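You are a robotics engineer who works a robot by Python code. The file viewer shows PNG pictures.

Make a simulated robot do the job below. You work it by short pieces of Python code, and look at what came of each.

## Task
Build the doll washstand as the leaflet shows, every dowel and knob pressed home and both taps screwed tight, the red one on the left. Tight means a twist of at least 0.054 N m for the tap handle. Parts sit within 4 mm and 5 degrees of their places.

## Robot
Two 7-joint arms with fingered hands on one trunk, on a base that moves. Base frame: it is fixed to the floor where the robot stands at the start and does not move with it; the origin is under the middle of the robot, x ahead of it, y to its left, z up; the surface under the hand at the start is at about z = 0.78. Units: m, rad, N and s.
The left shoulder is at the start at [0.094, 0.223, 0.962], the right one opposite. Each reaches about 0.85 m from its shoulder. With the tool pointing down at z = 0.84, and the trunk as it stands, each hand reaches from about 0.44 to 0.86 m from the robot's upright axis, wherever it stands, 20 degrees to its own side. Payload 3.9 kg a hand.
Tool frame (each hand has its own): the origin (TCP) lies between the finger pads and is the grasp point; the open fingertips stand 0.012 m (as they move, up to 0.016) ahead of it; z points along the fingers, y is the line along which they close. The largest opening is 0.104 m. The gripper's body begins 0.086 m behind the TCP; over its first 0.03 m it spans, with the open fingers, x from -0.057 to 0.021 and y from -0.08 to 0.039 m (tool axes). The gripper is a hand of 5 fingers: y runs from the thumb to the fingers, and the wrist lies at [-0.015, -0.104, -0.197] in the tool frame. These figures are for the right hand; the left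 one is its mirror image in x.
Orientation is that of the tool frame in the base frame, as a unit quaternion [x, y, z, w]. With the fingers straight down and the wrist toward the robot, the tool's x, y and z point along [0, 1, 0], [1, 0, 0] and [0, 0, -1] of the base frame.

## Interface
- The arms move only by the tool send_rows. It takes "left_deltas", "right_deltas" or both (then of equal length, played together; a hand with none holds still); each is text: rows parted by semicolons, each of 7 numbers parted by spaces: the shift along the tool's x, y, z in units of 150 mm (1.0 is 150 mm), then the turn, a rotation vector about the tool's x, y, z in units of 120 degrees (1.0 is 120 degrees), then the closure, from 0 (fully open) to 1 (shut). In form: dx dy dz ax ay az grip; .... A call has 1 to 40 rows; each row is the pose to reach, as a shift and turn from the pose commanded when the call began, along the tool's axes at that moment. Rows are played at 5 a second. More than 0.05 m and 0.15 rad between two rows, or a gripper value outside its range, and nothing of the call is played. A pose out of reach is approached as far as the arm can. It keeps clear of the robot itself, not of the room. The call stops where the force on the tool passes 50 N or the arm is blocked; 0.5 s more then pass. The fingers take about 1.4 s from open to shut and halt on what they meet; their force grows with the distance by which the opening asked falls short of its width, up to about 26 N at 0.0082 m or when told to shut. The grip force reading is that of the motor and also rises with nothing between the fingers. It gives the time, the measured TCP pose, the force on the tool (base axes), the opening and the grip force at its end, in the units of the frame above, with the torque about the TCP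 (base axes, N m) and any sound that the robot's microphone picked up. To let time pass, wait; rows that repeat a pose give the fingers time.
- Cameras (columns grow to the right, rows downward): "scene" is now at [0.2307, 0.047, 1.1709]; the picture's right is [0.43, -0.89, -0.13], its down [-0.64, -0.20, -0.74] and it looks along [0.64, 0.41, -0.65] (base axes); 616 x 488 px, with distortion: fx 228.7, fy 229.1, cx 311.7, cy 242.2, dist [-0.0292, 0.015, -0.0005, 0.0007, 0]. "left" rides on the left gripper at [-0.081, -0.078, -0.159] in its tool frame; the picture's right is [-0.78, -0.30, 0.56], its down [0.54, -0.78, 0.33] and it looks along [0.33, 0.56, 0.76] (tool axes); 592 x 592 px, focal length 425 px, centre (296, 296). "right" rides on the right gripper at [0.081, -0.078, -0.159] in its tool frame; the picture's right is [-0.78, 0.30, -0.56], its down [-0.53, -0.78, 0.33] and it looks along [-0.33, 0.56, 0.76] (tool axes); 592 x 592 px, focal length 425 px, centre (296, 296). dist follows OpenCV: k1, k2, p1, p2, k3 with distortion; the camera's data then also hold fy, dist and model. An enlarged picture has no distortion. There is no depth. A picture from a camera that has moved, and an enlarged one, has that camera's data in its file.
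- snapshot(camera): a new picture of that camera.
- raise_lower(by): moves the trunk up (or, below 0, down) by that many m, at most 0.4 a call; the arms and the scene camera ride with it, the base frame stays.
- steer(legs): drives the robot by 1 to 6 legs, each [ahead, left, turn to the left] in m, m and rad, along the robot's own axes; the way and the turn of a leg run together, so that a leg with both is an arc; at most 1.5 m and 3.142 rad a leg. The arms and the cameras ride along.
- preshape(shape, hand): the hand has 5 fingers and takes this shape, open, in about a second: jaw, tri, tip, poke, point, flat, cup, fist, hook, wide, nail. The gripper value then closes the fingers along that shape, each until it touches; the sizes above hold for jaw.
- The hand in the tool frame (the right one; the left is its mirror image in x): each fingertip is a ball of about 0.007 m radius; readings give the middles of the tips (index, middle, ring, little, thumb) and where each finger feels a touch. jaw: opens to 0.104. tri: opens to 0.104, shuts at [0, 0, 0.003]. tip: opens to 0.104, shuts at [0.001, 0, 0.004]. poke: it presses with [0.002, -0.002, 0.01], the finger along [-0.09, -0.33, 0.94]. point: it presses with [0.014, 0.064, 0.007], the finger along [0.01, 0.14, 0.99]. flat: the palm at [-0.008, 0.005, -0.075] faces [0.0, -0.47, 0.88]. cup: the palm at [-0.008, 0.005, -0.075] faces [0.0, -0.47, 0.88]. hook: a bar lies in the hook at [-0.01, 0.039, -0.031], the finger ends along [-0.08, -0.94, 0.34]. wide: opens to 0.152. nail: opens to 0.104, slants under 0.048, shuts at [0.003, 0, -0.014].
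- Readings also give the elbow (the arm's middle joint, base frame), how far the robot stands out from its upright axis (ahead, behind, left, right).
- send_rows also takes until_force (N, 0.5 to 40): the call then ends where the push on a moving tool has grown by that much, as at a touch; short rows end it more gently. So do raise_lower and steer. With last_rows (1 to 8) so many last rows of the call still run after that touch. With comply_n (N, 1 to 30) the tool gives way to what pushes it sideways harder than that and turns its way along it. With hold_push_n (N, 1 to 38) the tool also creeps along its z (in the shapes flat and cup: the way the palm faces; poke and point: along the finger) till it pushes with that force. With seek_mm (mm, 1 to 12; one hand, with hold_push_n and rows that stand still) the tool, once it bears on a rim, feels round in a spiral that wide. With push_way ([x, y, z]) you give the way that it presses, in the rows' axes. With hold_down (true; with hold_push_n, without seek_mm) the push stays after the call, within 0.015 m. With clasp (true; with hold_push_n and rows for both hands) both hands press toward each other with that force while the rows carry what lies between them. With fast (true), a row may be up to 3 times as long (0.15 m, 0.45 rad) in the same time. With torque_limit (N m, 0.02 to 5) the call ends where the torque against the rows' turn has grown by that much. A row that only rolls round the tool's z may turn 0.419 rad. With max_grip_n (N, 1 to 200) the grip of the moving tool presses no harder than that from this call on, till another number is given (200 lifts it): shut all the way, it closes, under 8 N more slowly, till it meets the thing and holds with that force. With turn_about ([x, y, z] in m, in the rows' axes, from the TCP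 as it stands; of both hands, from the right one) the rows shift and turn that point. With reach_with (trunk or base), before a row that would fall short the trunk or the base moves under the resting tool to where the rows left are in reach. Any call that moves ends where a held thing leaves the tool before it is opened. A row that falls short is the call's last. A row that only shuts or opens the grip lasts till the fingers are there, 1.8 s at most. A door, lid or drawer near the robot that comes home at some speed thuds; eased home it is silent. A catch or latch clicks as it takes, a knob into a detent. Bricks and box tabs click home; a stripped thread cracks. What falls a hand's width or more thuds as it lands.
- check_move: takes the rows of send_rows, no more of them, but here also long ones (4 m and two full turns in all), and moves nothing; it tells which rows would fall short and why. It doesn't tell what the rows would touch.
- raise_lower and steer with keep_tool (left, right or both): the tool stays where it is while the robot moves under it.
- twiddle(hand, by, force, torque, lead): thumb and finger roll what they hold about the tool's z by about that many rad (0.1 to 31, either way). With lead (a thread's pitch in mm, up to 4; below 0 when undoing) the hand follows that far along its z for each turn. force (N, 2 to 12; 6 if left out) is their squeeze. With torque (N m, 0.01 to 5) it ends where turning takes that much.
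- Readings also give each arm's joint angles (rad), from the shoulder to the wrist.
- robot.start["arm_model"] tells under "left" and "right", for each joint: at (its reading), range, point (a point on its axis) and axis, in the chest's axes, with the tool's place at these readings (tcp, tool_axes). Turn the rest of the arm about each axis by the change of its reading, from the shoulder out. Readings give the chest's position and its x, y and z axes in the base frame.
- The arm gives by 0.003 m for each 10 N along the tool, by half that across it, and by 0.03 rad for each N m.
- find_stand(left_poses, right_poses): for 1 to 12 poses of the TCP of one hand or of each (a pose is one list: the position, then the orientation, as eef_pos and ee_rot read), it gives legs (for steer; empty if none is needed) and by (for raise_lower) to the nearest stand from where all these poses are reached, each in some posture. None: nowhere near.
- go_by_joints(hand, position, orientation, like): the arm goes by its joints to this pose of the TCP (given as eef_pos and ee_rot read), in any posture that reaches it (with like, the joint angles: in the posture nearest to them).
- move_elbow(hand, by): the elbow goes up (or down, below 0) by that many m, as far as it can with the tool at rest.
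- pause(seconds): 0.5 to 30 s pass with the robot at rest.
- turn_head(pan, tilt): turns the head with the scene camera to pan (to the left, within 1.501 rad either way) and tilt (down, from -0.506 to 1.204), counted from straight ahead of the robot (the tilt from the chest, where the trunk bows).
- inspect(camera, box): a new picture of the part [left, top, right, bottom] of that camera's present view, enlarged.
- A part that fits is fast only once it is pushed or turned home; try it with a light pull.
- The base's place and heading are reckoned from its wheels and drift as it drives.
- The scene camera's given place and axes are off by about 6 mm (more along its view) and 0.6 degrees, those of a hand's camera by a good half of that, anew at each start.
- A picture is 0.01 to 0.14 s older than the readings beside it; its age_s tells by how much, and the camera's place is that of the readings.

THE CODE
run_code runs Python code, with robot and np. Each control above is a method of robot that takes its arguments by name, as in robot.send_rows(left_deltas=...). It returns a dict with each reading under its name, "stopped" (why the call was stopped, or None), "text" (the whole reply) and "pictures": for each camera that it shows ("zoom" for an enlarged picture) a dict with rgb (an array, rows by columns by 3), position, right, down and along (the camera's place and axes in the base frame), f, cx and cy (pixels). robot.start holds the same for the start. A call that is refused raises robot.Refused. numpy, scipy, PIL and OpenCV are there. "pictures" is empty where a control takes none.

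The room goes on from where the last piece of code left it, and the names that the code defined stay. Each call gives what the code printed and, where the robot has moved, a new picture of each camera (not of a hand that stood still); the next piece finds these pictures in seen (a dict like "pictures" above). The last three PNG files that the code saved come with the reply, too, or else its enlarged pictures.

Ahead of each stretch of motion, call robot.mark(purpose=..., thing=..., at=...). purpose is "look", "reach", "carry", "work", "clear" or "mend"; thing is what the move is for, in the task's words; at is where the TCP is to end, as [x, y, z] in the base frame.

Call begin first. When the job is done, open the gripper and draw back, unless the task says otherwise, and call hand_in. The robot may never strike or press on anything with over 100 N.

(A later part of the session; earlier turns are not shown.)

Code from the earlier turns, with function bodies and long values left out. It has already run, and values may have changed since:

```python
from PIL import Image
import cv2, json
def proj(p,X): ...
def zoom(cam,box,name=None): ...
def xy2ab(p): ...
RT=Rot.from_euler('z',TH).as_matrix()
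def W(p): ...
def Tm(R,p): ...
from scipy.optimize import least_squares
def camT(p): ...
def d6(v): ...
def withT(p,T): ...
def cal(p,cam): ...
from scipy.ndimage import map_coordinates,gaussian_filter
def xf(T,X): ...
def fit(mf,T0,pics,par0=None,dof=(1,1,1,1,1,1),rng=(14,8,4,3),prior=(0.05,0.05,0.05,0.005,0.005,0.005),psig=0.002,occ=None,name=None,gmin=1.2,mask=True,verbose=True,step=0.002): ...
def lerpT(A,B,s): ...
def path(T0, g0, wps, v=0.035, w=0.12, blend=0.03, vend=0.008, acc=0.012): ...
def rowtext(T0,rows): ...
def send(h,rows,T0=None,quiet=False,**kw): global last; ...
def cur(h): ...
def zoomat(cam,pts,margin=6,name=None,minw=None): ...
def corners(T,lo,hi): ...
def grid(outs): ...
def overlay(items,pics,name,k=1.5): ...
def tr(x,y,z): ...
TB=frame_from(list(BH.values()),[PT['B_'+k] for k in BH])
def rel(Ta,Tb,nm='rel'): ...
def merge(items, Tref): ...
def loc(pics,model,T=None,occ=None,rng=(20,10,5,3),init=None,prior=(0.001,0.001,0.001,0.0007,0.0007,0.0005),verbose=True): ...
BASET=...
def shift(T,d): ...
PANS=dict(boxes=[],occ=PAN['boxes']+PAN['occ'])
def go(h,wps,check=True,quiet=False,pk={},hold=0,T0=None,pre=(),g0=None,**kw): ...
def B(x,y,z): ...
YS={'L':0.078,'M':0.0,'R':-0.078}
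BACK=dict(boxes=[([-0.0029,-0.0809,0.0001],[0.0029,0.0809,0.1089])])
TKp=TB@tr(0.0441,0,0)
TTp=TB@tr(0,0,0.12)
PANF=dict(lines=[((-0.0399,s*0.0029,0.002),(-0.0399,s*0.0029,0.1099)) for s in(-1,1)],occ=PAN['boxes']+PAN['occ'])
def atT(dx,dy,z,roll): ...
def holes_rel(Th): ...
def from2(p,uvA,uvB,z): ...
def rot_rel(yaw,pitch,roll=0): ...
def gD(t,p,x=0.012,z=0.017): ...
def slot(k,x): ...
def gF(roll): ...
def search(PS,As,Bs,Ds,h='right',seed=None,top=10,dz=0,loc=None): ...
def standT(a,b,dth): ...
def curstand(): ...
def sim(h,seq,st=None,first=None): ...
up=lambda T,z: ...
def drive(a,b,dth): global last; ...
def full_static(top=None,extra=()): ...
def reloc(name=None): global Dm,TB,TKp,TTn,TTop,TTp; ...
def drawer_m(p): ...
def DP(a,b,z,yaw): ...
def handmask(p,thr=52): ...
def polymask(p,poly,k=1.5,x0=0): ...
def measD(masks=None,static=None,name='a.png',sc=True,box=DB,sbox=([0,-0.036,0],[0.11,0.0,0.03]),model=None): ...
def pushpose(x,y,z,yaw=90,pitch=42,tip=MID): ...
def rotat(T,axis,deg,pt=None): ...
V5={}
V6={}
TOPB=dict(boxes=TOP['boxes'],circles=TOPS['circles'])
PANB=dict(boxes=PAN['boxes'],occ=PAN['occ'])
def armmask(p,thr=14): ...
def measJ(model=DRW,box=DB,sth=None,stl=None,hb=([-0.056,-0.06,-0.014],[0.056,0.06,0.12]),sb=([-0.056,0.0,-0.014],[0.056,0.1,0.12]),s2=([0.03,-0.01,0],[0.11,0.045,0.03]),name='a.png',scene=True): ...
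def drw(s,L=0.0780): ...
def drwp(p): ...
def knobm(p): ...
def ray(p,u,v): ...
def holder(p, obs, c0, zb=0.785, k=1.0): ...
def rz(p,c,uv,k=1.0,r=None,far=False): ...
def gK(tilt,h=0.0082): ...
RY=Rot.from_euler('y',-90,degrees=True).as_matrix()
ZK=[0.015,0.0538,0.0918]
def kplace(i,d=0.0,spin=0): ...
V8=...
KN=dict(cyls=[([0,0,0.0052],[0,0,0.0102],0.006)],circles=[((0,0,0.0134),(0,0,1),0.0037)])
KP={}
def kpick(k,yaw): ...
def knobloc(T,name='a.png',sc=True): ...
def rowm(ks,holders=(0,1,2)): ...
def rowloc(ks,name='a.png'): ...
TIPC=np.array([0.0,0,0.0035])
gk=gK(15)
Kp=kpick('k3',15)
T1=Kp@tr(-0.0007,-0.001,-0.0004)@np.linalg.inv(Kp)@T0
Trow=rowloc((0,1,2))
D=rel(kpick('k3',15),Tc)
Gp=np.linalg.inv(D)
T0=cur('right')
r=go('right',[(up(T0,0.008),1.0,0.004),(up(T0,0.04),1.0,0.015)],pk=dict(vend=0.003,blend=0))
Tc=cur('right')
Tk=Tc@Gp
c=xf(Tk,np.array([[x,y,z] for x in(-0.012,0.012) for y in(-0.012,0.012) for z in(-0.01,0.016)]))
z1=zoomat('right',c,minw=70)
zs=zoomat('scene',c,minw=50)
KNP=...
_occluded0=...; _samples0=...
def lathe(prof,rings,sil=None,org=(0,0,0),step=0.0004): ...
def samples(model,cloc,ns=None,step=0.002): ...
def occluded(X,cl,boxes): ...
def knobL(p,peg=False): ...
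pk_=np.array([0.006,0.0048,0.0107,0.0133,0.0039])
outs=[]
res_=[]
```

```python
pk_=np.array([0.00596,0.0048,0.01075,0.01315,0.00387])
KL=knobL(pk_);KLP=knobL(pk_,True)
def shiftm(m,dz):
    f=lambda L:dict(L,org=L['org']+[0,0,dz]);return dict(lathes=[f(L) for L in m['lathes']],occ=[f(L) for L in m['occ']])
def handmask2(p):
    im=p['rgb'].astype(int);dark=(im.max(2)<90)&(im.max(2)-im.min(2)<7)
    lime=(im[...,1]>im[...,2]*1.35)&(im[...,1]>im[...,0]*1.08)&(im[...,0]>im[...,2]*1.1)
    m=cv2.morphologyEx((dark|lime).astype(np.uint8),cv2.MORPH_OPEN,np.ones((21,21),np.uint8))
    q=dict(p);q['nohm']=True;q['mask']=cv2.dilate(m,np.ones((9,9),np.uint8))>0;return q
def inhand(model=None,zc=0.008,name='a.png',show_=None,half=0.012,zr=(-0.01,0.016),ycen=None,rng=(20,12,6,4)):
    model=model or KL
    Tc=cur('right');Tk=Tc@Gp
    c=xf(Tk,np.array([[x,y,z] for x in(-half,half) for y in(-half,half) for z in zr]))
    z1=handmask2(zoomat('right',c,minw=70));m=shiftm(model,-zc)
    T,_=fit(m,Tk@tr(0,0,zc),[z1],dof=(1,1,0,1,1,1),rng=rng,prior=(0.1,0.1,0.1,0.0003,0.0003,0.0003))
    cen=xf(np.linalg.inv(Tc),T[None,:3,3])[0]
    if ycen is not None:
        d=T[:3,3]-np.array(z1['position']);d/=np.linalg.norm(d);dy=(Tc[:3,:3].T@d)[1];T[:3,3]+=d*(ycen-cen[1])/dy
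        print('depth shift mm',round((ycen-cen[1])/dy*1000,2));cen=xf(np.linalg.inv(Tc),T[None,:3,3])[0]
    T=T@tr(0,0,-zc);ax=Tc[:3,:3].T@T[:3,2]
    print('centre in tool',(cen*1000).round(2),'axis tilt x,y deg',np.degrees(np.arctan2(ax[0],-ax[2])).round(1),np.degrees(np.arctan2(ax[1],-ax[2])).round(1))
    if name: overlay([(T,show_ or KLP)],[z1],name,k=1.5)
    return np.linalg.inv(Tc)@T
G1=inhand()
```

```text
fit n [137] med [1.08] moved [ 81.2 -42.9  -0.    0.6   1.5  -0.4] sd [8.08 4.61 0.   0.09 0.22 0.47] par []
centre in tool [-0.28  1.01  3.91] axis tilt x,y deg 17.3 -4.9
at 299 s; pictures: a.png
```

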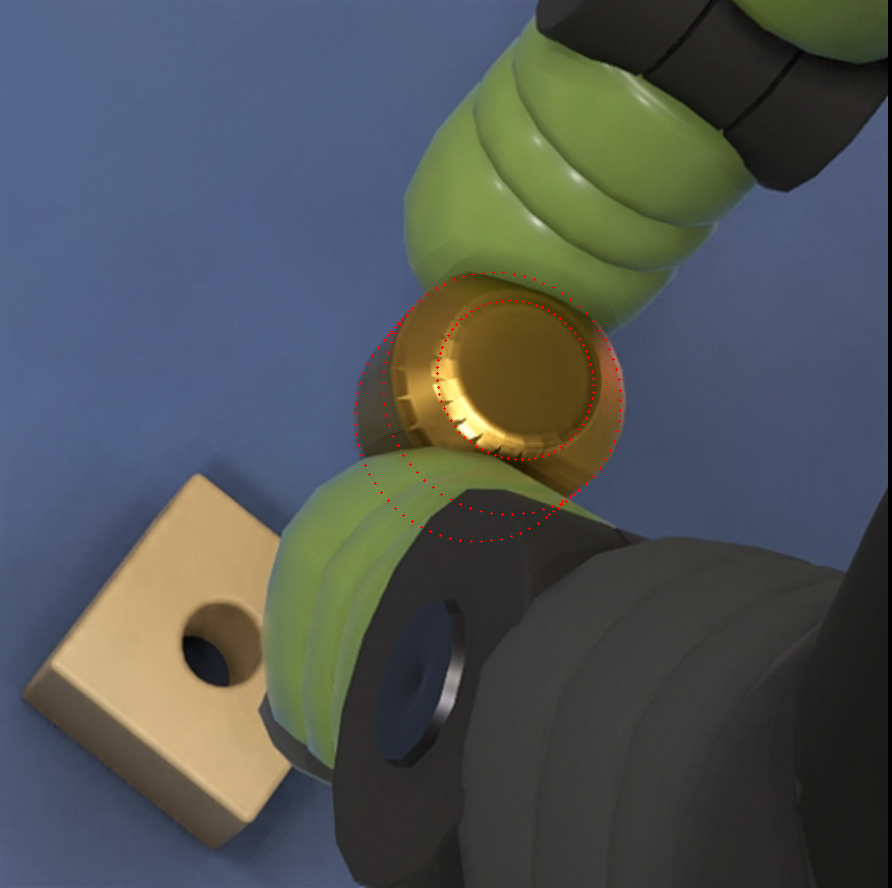

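```python
def knobL2(p,peg=False):
    R,z0,z1,zt,rt,ri,zi=p
    pr=([(0.002,-0.0055),(0.002,-1e-5)] if peg else [])+[(0.004,0),(0.004,0.001),(0.003,0.0015),(0.003,0.003),(R-0.0016,z0-0.0016),(R,z0),(R,z1),(rt,zt),(ri,zi)]
    o=2 if peg else 0
    m=lathe(pr,[o+5,o+6,o+8]+([0,2] if peg else []),[o+5,o+6]+([0] if peg else []));return m
pk2=np.r_[pk_,0.0032,0.0133];outs=[]
for T,pp,p in res_[:3]:
    T,pp=fit(knobL2,T,[p],par0=pk2,dof=(0,0,0,1,1,0),rng=(4,3),mask=False,psig=0.0001,gmin=0.5)
    overlay([(T,knobL2(pp))],[p],'t.png',k=1.4);outs.append(np.array(Image.open('t.png')))
Image.fromarray(grid(outs)).save('b.png')
import os;os.remove('t.png')
```

```text
fit n [198] med [0.35] moved [ 0.  0.  0.  0.  0. -0.] sd [0.   0.   0.   0.03 0.06 0.  ] par [ 5.97  4.78 10.77 13.1   3.81  3.31 13.35]
fit n [172] med [0.27] moved [0. 0. 0. 0. 0. 0.] sd [0.   0.   0.   0.05 0.11 0.  ] par [ 6.    4.76 10.79 13.12  3.71  3.3  13.34]
fit n [199] med [0.18] moved [ 0.  0.  0. -0. -0. -0.] sd [0.   0.   0.   0.03 0.04 0.  ] par [ 5.95  4.83 10.73 13.15  3.87  3.27 12.89]
at 299 s; pictures: b.png
```

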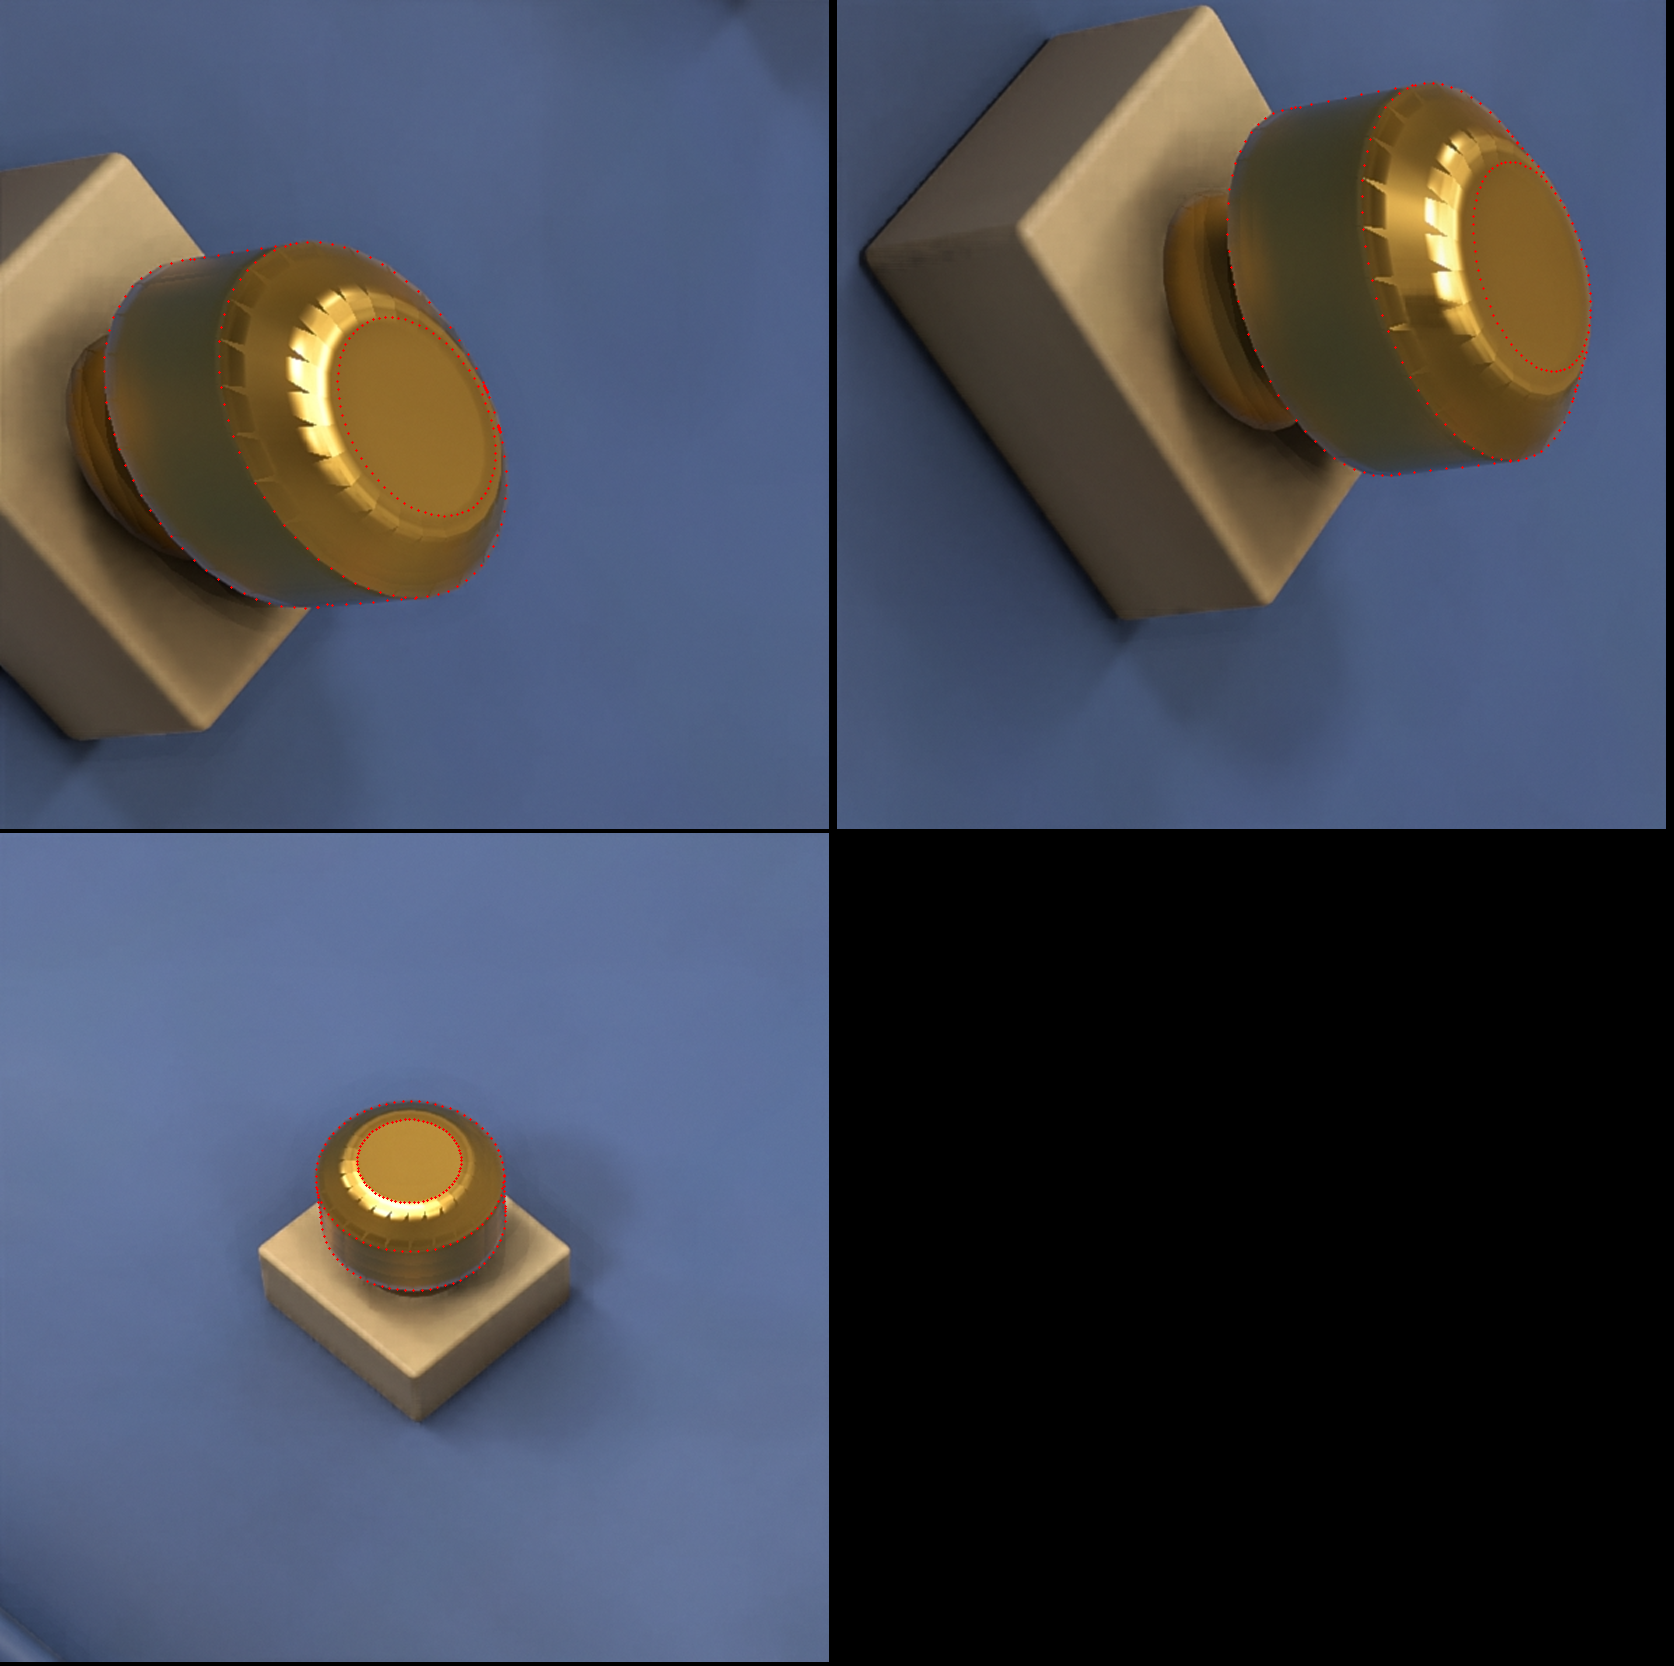

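```python
pk2=np.array([0.00597,0.0048,0.01075,0.0128,0.0040,0.0033,0.0130]);KL=knobL2(pk2);KLP=knobL2(pk2,True)
def handmask2(p,dil=9):
    im=p['rgb'].astype(int);dark=(im.max(2)<90)&(im.max(2)-im.min(2)<7)
    lime=(im[...,1]>im[...,2]*1.35)&(im[...,1]>im[...,0]*1.08)&(im[...,0]>im[...,2]*1.1)
    m=cv2.morphologyEx((dark|lime).astype(np.uint8),cv2.MORPH_OPEN,np.ones((21,21),np.uint8))
    q=dict(p);q['nohm']=True;q['mask']=cv2.dilate(m,cv2.getStructuringElement(cv2.MORPH_ELLIPSE,(dil,dil)))>0;return q
def edgescore(m,T,p):
    cl=xf(np.linalg.inv(T),np.array(p['position'])[None])[0];X,Tn,_=samples(m,cl);ok=~occluded(X,cl,m.get('occ',[]))&(np.abs(X[:,2])<1)
    uv=proj(p,xf(T,X[ok]));t=proj(p,xf(T,X[ok]+Tn[ok]*1e-4))-uv;t/=np.linalg.norm(t,axis=1,keepdims=True)+1e-12;n=np.c_[-t[:,1],t[:,0]]
    if '_im' not in p: p['_im']=[gaussian_filter(p['rgb'][...,c].astype(np.float32),1.2) for c in range(3)]
    g=np.linalg.norm([map_coordinates(im,(uv+n).T[::-1],order=1,mode='nearest')-map_coordinates(im,(uv-n).T[::-1],order=1,mode='nearest') for im in p['_im']],axis=0)
    mk=p['mask'][np.clip(uv[:,1].astype(int),0,p['mask'].shape[0]-1),np.clip(uv[:,0].astype(int),0,p['mask'].shape[1]-1)]
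    return np.minimum(g[~mk],10).mean()
def inhand(model=None,zc=0.008,name='a.png',show_=None,half=0.012,zr=(-0.01,0.016),ycen=None,rng=(10,6,3),starts=((0,0),(6,0),(-6,0),(0,7),(0,-7)),dil=21,minw=70):
    model=model or KL
    Tc=cur('right');Tk=Tc@Gp
    c=xf(Tk,np.array([[x,y,z] for x in(-half,half) for y in(-half,half) for z in zr]))
    z1=handmask2(zoomat('right',c,minw=minw),dil);m=shiftm(model,-zc);best=[]
    for ax,ay in starts:
        T,_=fit(m,Tk@tr(0,0,zc)@d6(np.radians([ax,ay,0,0,0,0])),[z1],dof=(1,1,0,1,1,1),rng=rng,prior=(0.1,0.1,0.1,0.0003,0.0003,0.0003),gmin=0.6,verbose=False)
        a=Tc[:3,:3].T@T[:3,2];best.append((edgescore(m,T,z1),T));print('  %.2f'%best[-1][0],np.degrees(np.arctan2(a[:2],-a[2])).round(1),end='')
    T=max(best,key=lambda b:b[0])[1];print()
    cen=xf(np.linalg.inv(Tc),T[None,:3,3])[0]
    if ycen is not None:
        d=T[:3,3]-np.array(z1['position']);d/=np.linalg.norm(d);dy=(Tc[:3,:3].T@d)[1];T[:3,3]+=d*(ycen-cen[1])/dy
        print('depth shift mm',round((ycen-cen[1])/dy*1000,2));cen=xf(np.linalg.inv(Tc),T[None,:3,3])[0]
    T=T@tr(0,0,-zc);ax=Tc[:3,:3].T@T[:3,2]
    print('centre in tool',(cen*1000).round(2),'axis tilt x,y deg',np.degrees(np.arctan2(ax[:2],-ax[2])).round(1))
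    if name: overlay([(T,show_ or KLP)],[z1],name,k=1.5)
    return np.linalg.inv(Tc)@T
G1=inhand()
```

```text
5.59 [14.5  3. ]  5.17 [18.7 -6.3]  5.35 [17.1  7.2]  5.68 [12.6  1.7]  5.60 [26.6 -0.3]
centre in tool [ 0.34 -0.51  3.57] axis tilt x,y deg [12.6  1.7]
at 299 s; pictures: a.png
```

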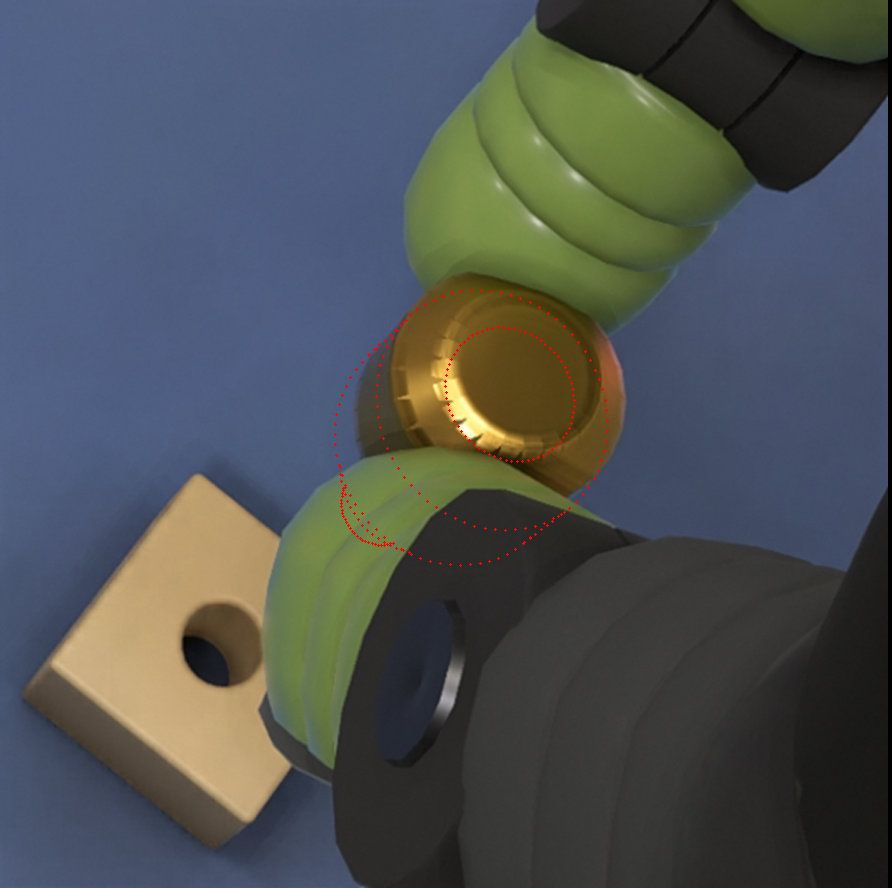

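```python
def ringfit(p,T0,prof,pts,k=1.5,zc=0.008,ycen=None,Tc=None):
    t=np.linspace(0,2*np.pi,720)
    def f(x):
        T=T0@tr(0,0,zc)@d6([x[0],x[1],0,*x[2:]]);res=[]
        for i,ps_ in pts.items():
            r,z=prof[i];uv=proj(p,xf(T,np.c_[r*np.cos(t),r*np.sin(t),0*t+z-zc]));c=uv.mean(0)
            for q in (np.array(ps_,float)+0.5)/k-0.5:
                j=np.argmin(np.linalg.norm(uv-q,axis=1));tn=uv[(j+1)%719]-uv[j-1];n=np.array([-tn[1],tn[0]])/np.linalg.norm(tn);res.append(n@(q-uv[j]))
        if ycen is not None: res.append((xf(np.linalg.inv(Tc),T[None,:3,3])[0][1]-ycen)/0.0002)
        return np.array(res)
    s=least_squares(f,np.zeros(5),x_scale=[0.05,0.05,0.001,0.001,0.001],diff_step=None);x=s.x
    print('res',s.fun.round(1));return T0@tr(0,0,zc)@d6([x[0],x[1],0,*x[2:]])@tr(0,0,-zc)
Tc=cur('right');Tk=Tc@Gp
z1=zoomat('right',xf(Tk,np.array([[x,y,z] for x in(-0.012,0.012) for y in(-0.012,0.012) for z in(-0.01,0.016)])),minw=70)
prof=KL['lathes'][0]['prof']
T=ringfit(z1,Tk,prof,{8:[(457,365),(522,303),(588,372),(527,436)],6:[(391,372),(397,408),(625,400),(408,318),(600,465)],5:[(358,410),(361,445),(372,358)]},ycen=-0.0003,Tc=Tc)
G1=np.linalg.inv(Tc)@T;ax=G1[:3,2];print((xf(G1,np.array([[0,0,0.008]]))[0]*1000).round(2),np.degrees(np.arctan2(ax[:2],-ax[2])).round(1))
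overlay([(T,KLP)],[z1],'a.png',k=1.5)
```

```text
res [ 0.3 -0.2 -1.2  0.4 -0.8 -1.4 -1.7 -2.1 -3.  -1.2 -0.8  0.1  2.6]
[0.58 0.21 1.79] [16.7  1.1]
at 299 s; pictures: a.png
```

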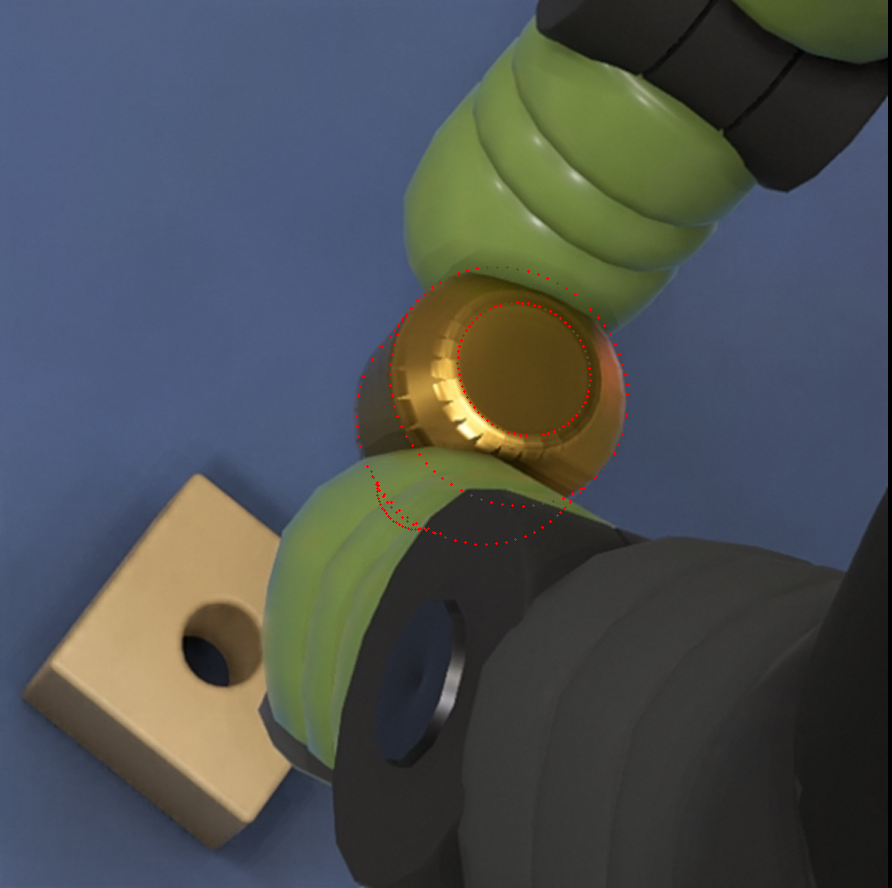

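```python
T=ringfit(z1,Tk,prof,{8:[(457,365),(522,303),(588,372),(527,436)],6:[(391,372),(397,408),(625,400),(408,318),(600,465)],5:[(358,410),(361,445),(372,358)]},ycen=0.0009,Tc=Tc)
G1=np.linalg.inv(Tc)@T;ax=G1[:3,2];print((xf(G1,np.array([[0,0,0.008]]))[0]*1000).round(2),np.degrees(np.arctan2(ax[:2],-ax[2])).round(1))
def fixspin(G):
    # knob frame with its y nearest the tool's y
    z=G[:3,2];y=np.array([0,1.,0]);y=y-z*(y@z);y/=np.linalg.norm(y);return Tm(np.c_[np.cross(y,z),y,z],G[:3,3])
Gp=fixspin(G1);Gi=np.linalg.inv(Gp)
def knobpath(i,d=0.016):
    T0=cur('right');b=kplace(i,d)@Gi
    w1=Tm(lerpT(T0,b,0.15)[:3,:3],W([0.59,xy2ab(T0[:3,3])[1]+0.03,0.945]))
    w2=Tm(lerpT(T0,b,0.85)[:3,:3],B(-0.088,0.03,0.158))
    w3=shift(b,[-0.016,0,0.012])
    return T0,[(w1,1.0),(w2,1.0),(w3,1.0,0.028),(b,1.0,0.01)]
T0,wps=knobpath(0);pk=dict(v=0.032,w=0.125,blend=0.02,acc=0.008)
for T,g in path(T0,1.0,wps,**pk): print((xf(np.linalg.inv(TB),T[None,:3,3])[0]*1000).round(0),(xf(np.linalg.inv(TB)@T,np.array([[0.081,-0.078,-0.159]]))[0]*1000).round(0),end=' | ')
print(robot.check_move(right_deltas=rowtext(T0,path(T0,1.0,wps,**pk)))['text'])
```

```text
res [ 0.5  0.3 -0.4  0.4 -0.1 -0.8 -0.4 -1.5 -1.7 -0.6  0.2 -0.1  1. ]
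[-0.24  1.1   3.54] [16.3  0.4]
[ 146. -161.   57.] [  57. -143.  229.] | [ 139. -156.   74.] [  45. -136.  243.] | [ 129. -149.   97.] [  27. -127.  261.] | [ 118. -141.  124.] [   6. -117.  282.] | [ 105. -132.  146.] [ -17. -106.  295.] | [  89. -118.  150.] [-46. -92. 288.] | [  72. -104.  151.] [-75. -78. 276.] | [ 54. -89. 151.] [-104.  -66.  263.] | [ 37. -75. 152.] [-131.  -56.  249.] | [ 20. -60. 153.] [-156.  -47.  235.] | [  3. -46. 154.] [-180.  -39.  221.] | [-15. -31. 155.] [-202.  -33.  207.] | [-32. -17. 155.] [-223.  -28.  192.] | [-49.  -2. 156.] [-242.  -24.  179.] | [-67.  12. 157.] [-258.  -21.  166.] | [-82.  26. 156.] [-272.  -19.  152.] | [-87.  31. 139.] [-275.  -21.  127.] | [-86.  33. 112.] [-271.  -26.   95.] | [-85.  34.  85.] [-268.  -31.   62.] | [-85.  36.  59.] [-264.  -36.   31.] | [-84.  37.  39.] [-260.  -39.    8.] | [-81.  38.  28.] [-256.  -41.   -5.] | [-75.  38.  21.] [-250.  -41.  -12.] | [-67.  38.  16.] [-242.  -41.  -17.] | every row is in reach
right fingertips at the last pose, as now bent (base frame): [[0.261, 0.668, 0.811], [0.209, 0.641, 0.838], [0.207, 0.638, 0.855], [0.206, 0.637, 0.868], [0.266, 0.646, 0.812]]
at 299 s; pictures: scene
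```

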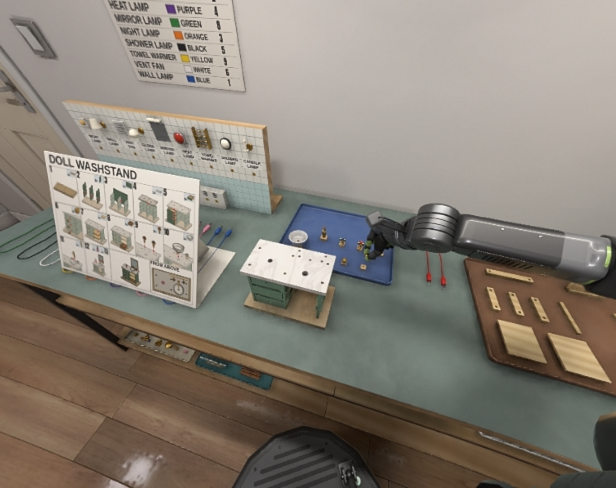

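```python
r=go('right',wps,pk=pk)
print(r['right_fingertips'])
Tc=cur('right');Tk=Tc@Gp
c=xf(Tk,np.array([[x,y,z] for x in(-0.015,0.015) for y in(-0.015,0.015) for z in(-0.025,0.02)]))
z1=zoomat('right',c,minw=70);zs=zoomat('scene',c,minw=50)
HOLES=dict(circles=[((-0.04,0.039,z),(1,0,0),0.0023) for z in ZK])
overlay([(Tk,KLP),(TB,HOLES)],[z1,zs],'a.png',k=1.5)
```

```text
t 305.0 stopped: None base [-0.0352, 0.3633, 0.78]
right pos [0.2607, 0.6555, 0.8112] ab [0.4148 0.5706 0.8112] q [-0.103, 0.794, 0.08, 0.594] F [-0.5, -0.4, 0.3] M [-0.03, -0.01, 0.02] open 0.0076 gf 8.8 j [1.684, -0.089, -2.316, 2.15, 0.122, -1.969, 0.974]
  > right_touch: [[0.0009, 0.0069, 0.0041], -, -, -, [0.0016, -0.005, 0.0041]]
  > right joints allow a turn about the tool's z of: [0.0, -2.094]
   rows 24 err mm [ 2.   0.3 -0.8] mrad [-6.  2.  1.]
[[0.0007, 0.0105, 0.004], [-0.009, -0.0021, -0.0579], [-0.0249, -0.0043, -0.0661], [-0.0371, -0.0051, -0.0706], [0.0007, -0.0113, 0.0033]]
at 305 s; pictures: scene, right, a.png
```

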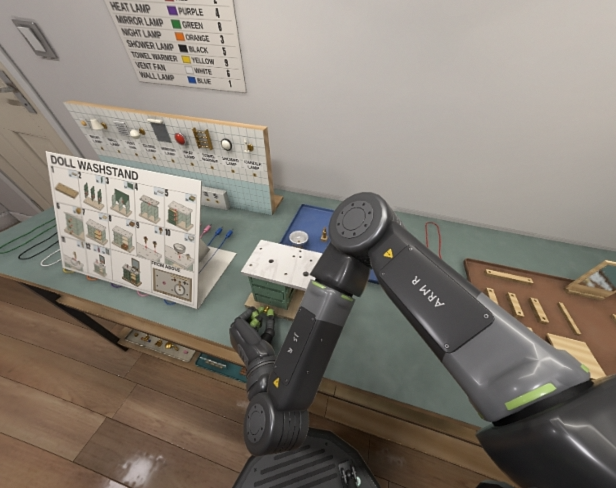

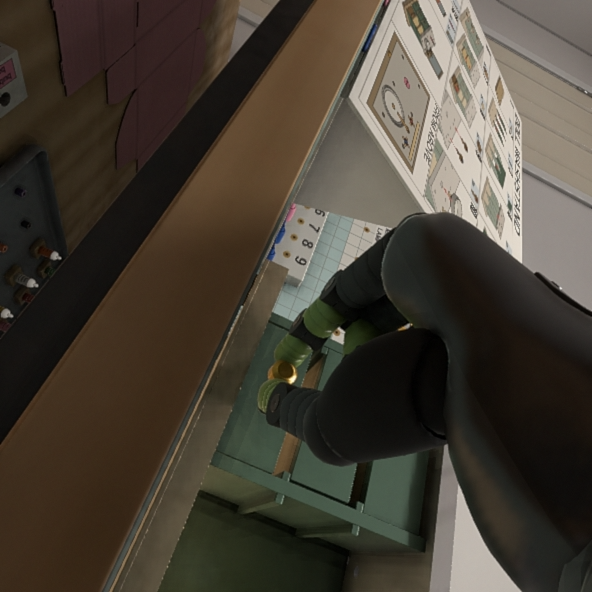

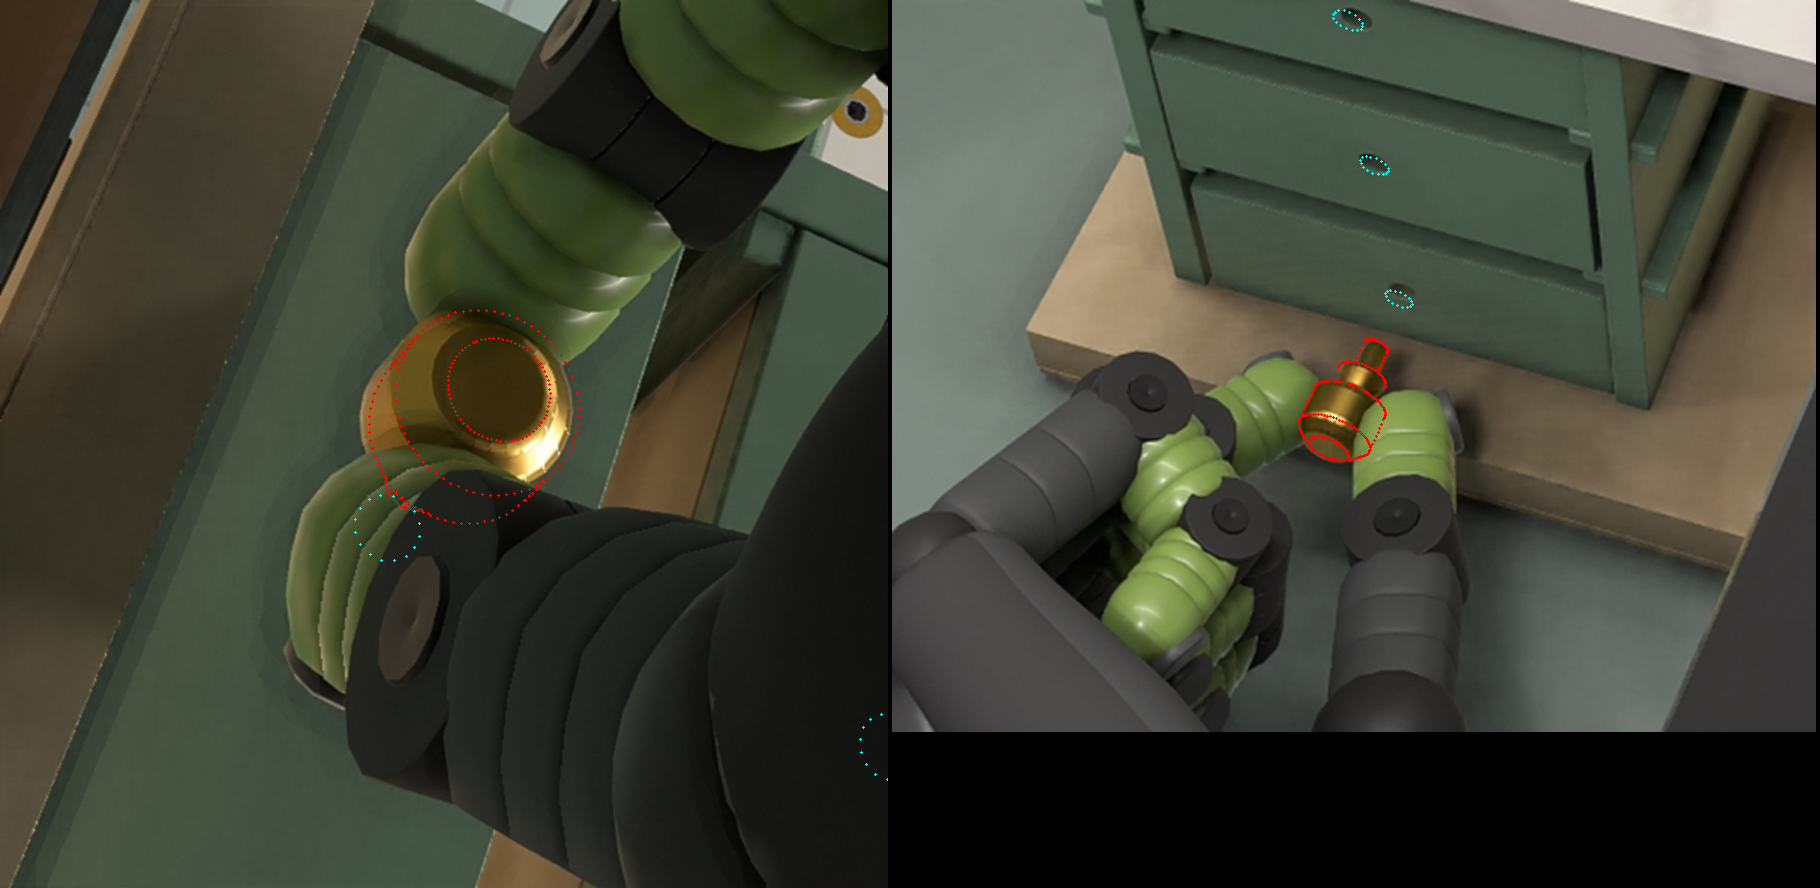

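```python
DXY=[[-0.040,0.039],[-0.040,0.039],[-0.040,0.039]]
def drocc(): return [(TB@tr(DXY[i][0],DXY[i][1],ZK[i]-0.015),dict(occ=[([0,-0.0352,0],[0.078,0.0352,0.0297])])) for i in range(3)]
BASEF=dict(lines=BASET['lines'],occ=BASET['occ'])
STk=merge([(TB,BASEF),(TKp,dict(occ=BACK['boxes'])),(TB@tr(0,YS['M'],0),PANB),(TB@tr(0,YS['L'],0),PANF),(TB@tr(0,YS['R'],0),PANS),(TTp,TOPB)]+drocc(),TB)
def holefit(i,pics,dof=(0,0,0,1,1,0)):
    m=dict(circles=[((0,0,0),(1,0,0),0.0023)])
    T,_=fit(m,TB@tr(DXY[i][0],DXY[i][1],ZK[i]),pics,dof=dof,rng=(8,4,3),gmin=0.4,mask=False,verbose=False);x=xf(np.linalg.inv(TB),T[None,:3,3])[0];print('hole',i,(x*1000).round(2));return x
def measK(i,name='a.png',hole=True,hb=([-0.056,-0.03,-0.014],[-0.03,0.1,0.12]),sb=([-0.056,-0.03,-0.014],[0.056,0.1,0.12]),usescene=True):
    Tc=cur('right');Tk=Tc@Gp
    c=xf(Tk,np.array([[x,y,z] for x in(-0.012,0.012) for y in(-0.012,0.012) for z in(-0.01,0.016)]))
    zw=zoomat('right',corners(TB,*hb));z1=zoomat('right',c,minw=70)
    (zw,z1),C=loc([zw,z1],STk,rng=(14,8,4,3));z1=handmask2(z1,15)
    zs=armmask(zoomat('scene',corners(TB,*sb)));zs2=zoomat('scene',np.vstack([c,[B(-0.04,0.039,ZK[i]+0.008)]]),minw=40,margin=2)
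    (zs,),Cs=loc([zs],STk,rng=(8,5,3));zs2=handmask2(withT(zs2,Cs@camT(zs2)),7)
    if hole: DXY[i]=list(holefit(i,[zs2])[:2])
    Tp=C@Tk;rel(kplace(i),Tp,'pred')
    m=shiftm(KLP,-0.008);pics=[z1,zs2] if usescene else [z1]
    T,_=fit(m,Tp@tr(0,0,0.008),pics,dof=(0,0,0,1,1,1),rng=(12,8),prior=(0.1,0.1,0.1,0.0005,0.0005,0.0005),gmin=0.6,verbose=False)
    T,_=fit(m,T,pics,dof=(1,1,0,1,1,1),rng=(6,4,3),prior=(0.05,0.05,0.1,0.0005,0.0005,0.0005),gmin=0.6)
    T=T@tr(0,0,-0.008);D=rel(kplace(i),T,'knob');print('peg tip (up,left,out)',(xf(D,np.array([[0,0,-0.0055]]))[0]*1000).round(2))
    H=dict(circles=[((DXY[i][0],DXY[i][1],ZK[i]),(1,0,0),0.0023)])
    overlay([(T,KLP),(TB,merge([(TB,STk),(TB,H)],TB))],[zw,z1,zs,zs2],name,k=1.4)
    return Tc,C,T
def kplace(i,d=0.0): return TB@Tm(RY,[DXY[i][0]-d,DXY[i][1],ZK[i]])
Tc,C,Th=measK(0)
```

```text
fit n [398, 30] med [0.27, 0.29] moved [ 6.2  4.9  1.   0.3 -0.1 -0.8] sd [0.9  1.71 0.99 0.22 0.07 0.1 ] par []
fit n [582] med [0.23] moved [ 0.3 -0.9  4.   0.5  0.2  0.2] sd [0.85 0.8  0.96 0.16 0.12 0.19] par []
hole 0 [-38.89  38.84  15.  ]
pred mm [-0.44  0.74 15.45] deg [ 0.26 -0.17  0.23]
fit n [141, 192] med [0.47, 0.61] moved [-35.8  24.2  -0.   -0.1   0.1  -0. ] sd [4.04 4.72 0.   0.02 0.03 0.04] par []
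knob mm [-1.22  0.32 15.78] deg [-1.79  1.22  0.21]
peg tip (up,left,out) [-1.34  0.15 10.28]
at 305 s; pictures: a.png
```

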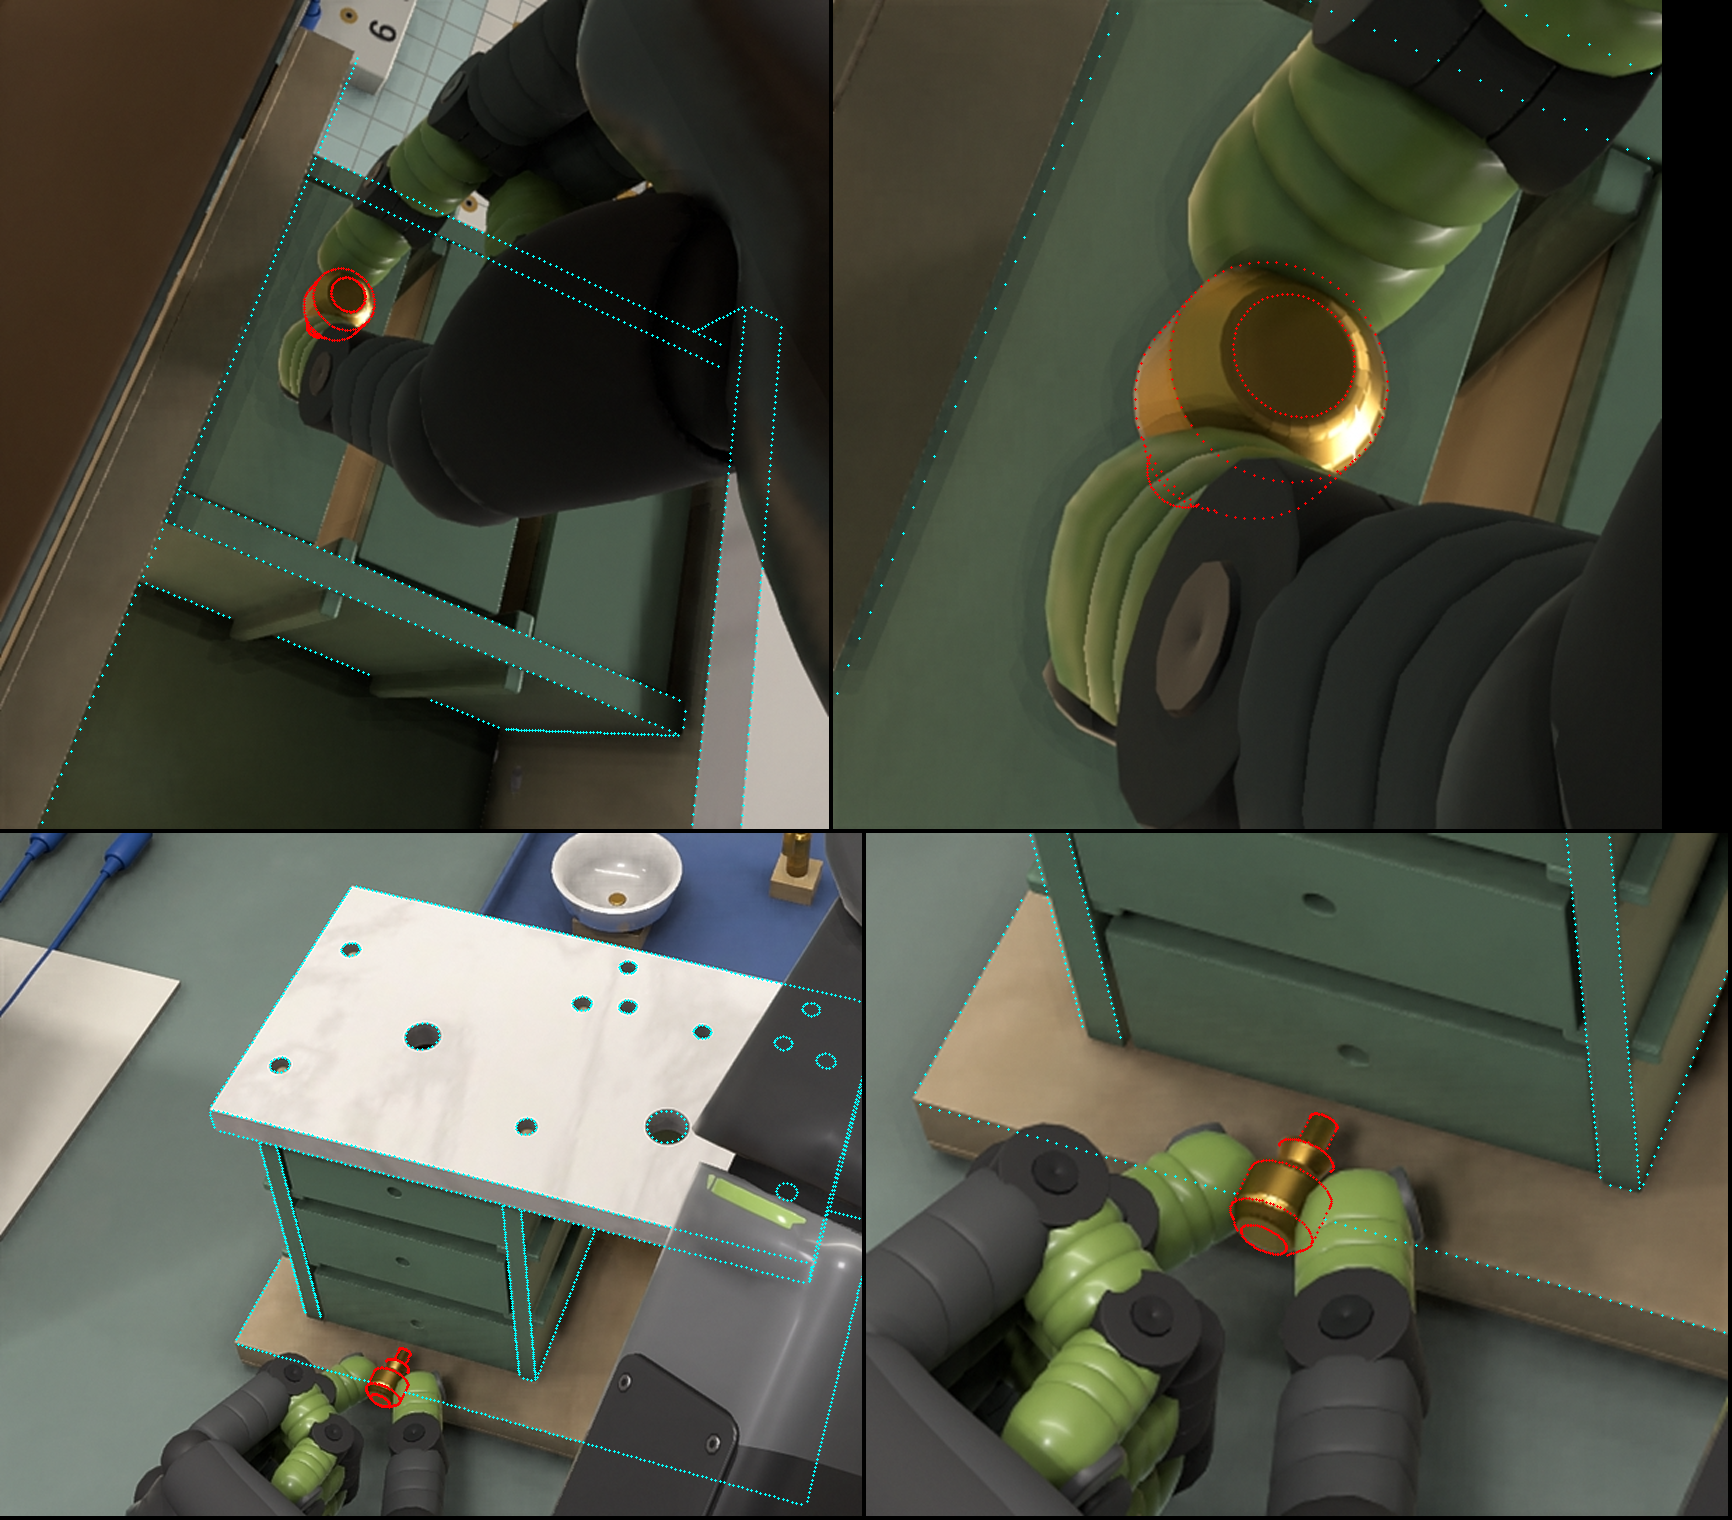

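```python
def edgez(i,C,name='b.png'):
    z=zoomat('right',corners(TB,[-0.041,0.0,ZK[i]-0.015],[-0.039,0.078,ZK[i]+0.018]));z=withT(z,C@camT(z));out=[]
    for nm,dz in(('top',0.0146),('bottom',-0.015)):
        m=dict(lines=[((0,-0.034,0),(0,0.034,0))])
        T,_=fit(m,TB@tr(DXY[i][0],DXY[i][1],ZK[i]+dz),[z],dof=(0,0,0,0,0,1),rng=(5,3),step=0.001,verbose=False);out.append((T,m));print(nm,'edge says hole z',((xf(np.linalg.inv(TB),T[None,:3,3])[0][2]-dz)*1000).round(2))
    overlay(out+[(TB,STk)],[z],name,k=1.7)
edgez(0,C)
```

```text
top edge says hole z 14.99
bottom edge says hole z 15.9
at 305 s; pictures: b.png
```

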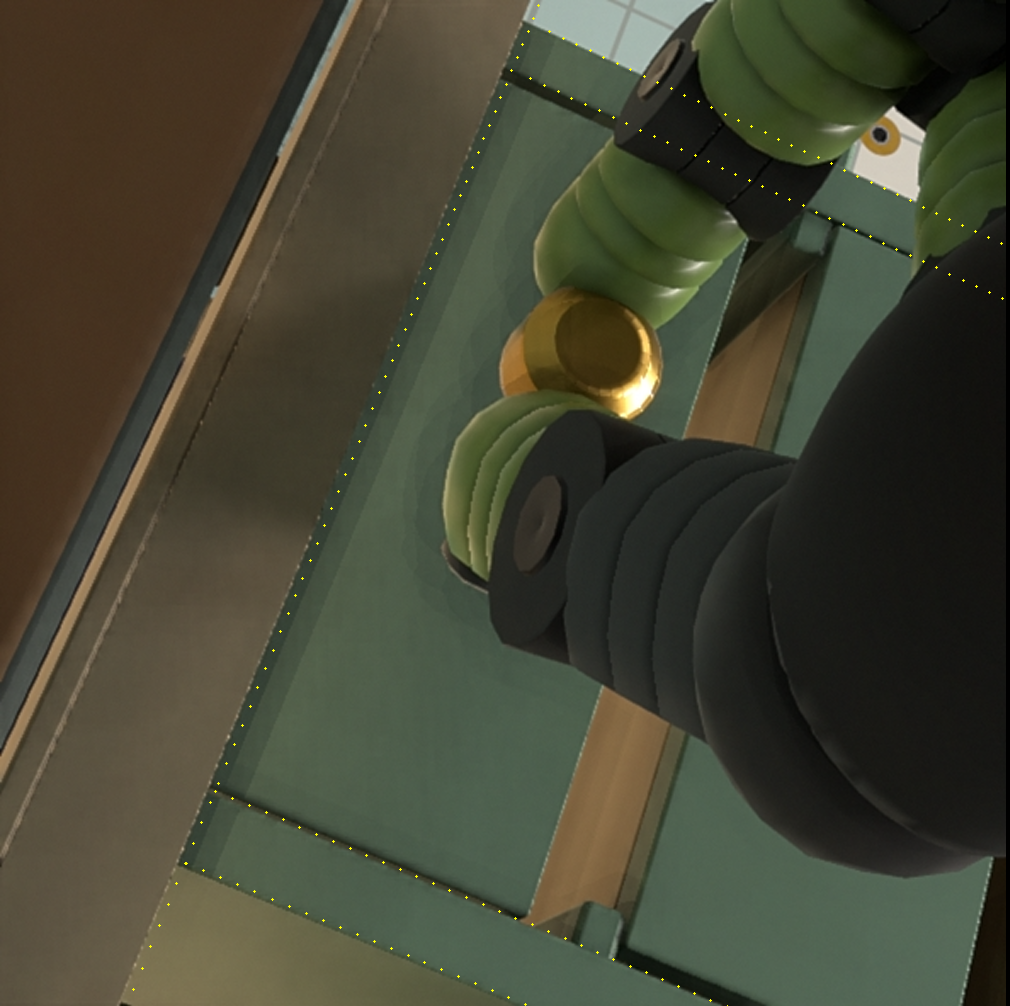

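```python
z=zoomat('right',corners(TB,[-0.041,0.0,-0.005],[-0.039,0.078,0.075]));z=withT(z,C@camT(z))
items=[]
for nm,x,zz,yy in [('base top',-0.056,0.0,0.03),('d0 top',DXY[0][0],0.0297,0.033),('d1 bottom',-0.040,0.0388,0.03),('d1 top',-0.040,0.0685,0.03),('d2 bottom',-0.039,0.0768,0.03)]:
    m=dict(lines=[((0,-yy,0),(0,yy,0))]);T,_=fit(m,TB@tr(x,0.039,zz),[z],dof=(0,0,0,0,0,1),rng=(8,5,3),step=0.001,verbose=False);print(nm,(xf(np.linalg.inv(TB),T[None,:3,3])[0]*1000).round(2));items.append((T,m))
overlay(items,[z],'b.png',k=1.8)
```

```text
base top [-56.    39.    -0.68]
d0 top [-38.89  39.    29.58]
d1 bottom [-40.    39.    37.84]
d1 top [-40.    39.    67.65]
d2 bottom [-39.    39.    76.18]
at 305 s; pictures: b.png
```

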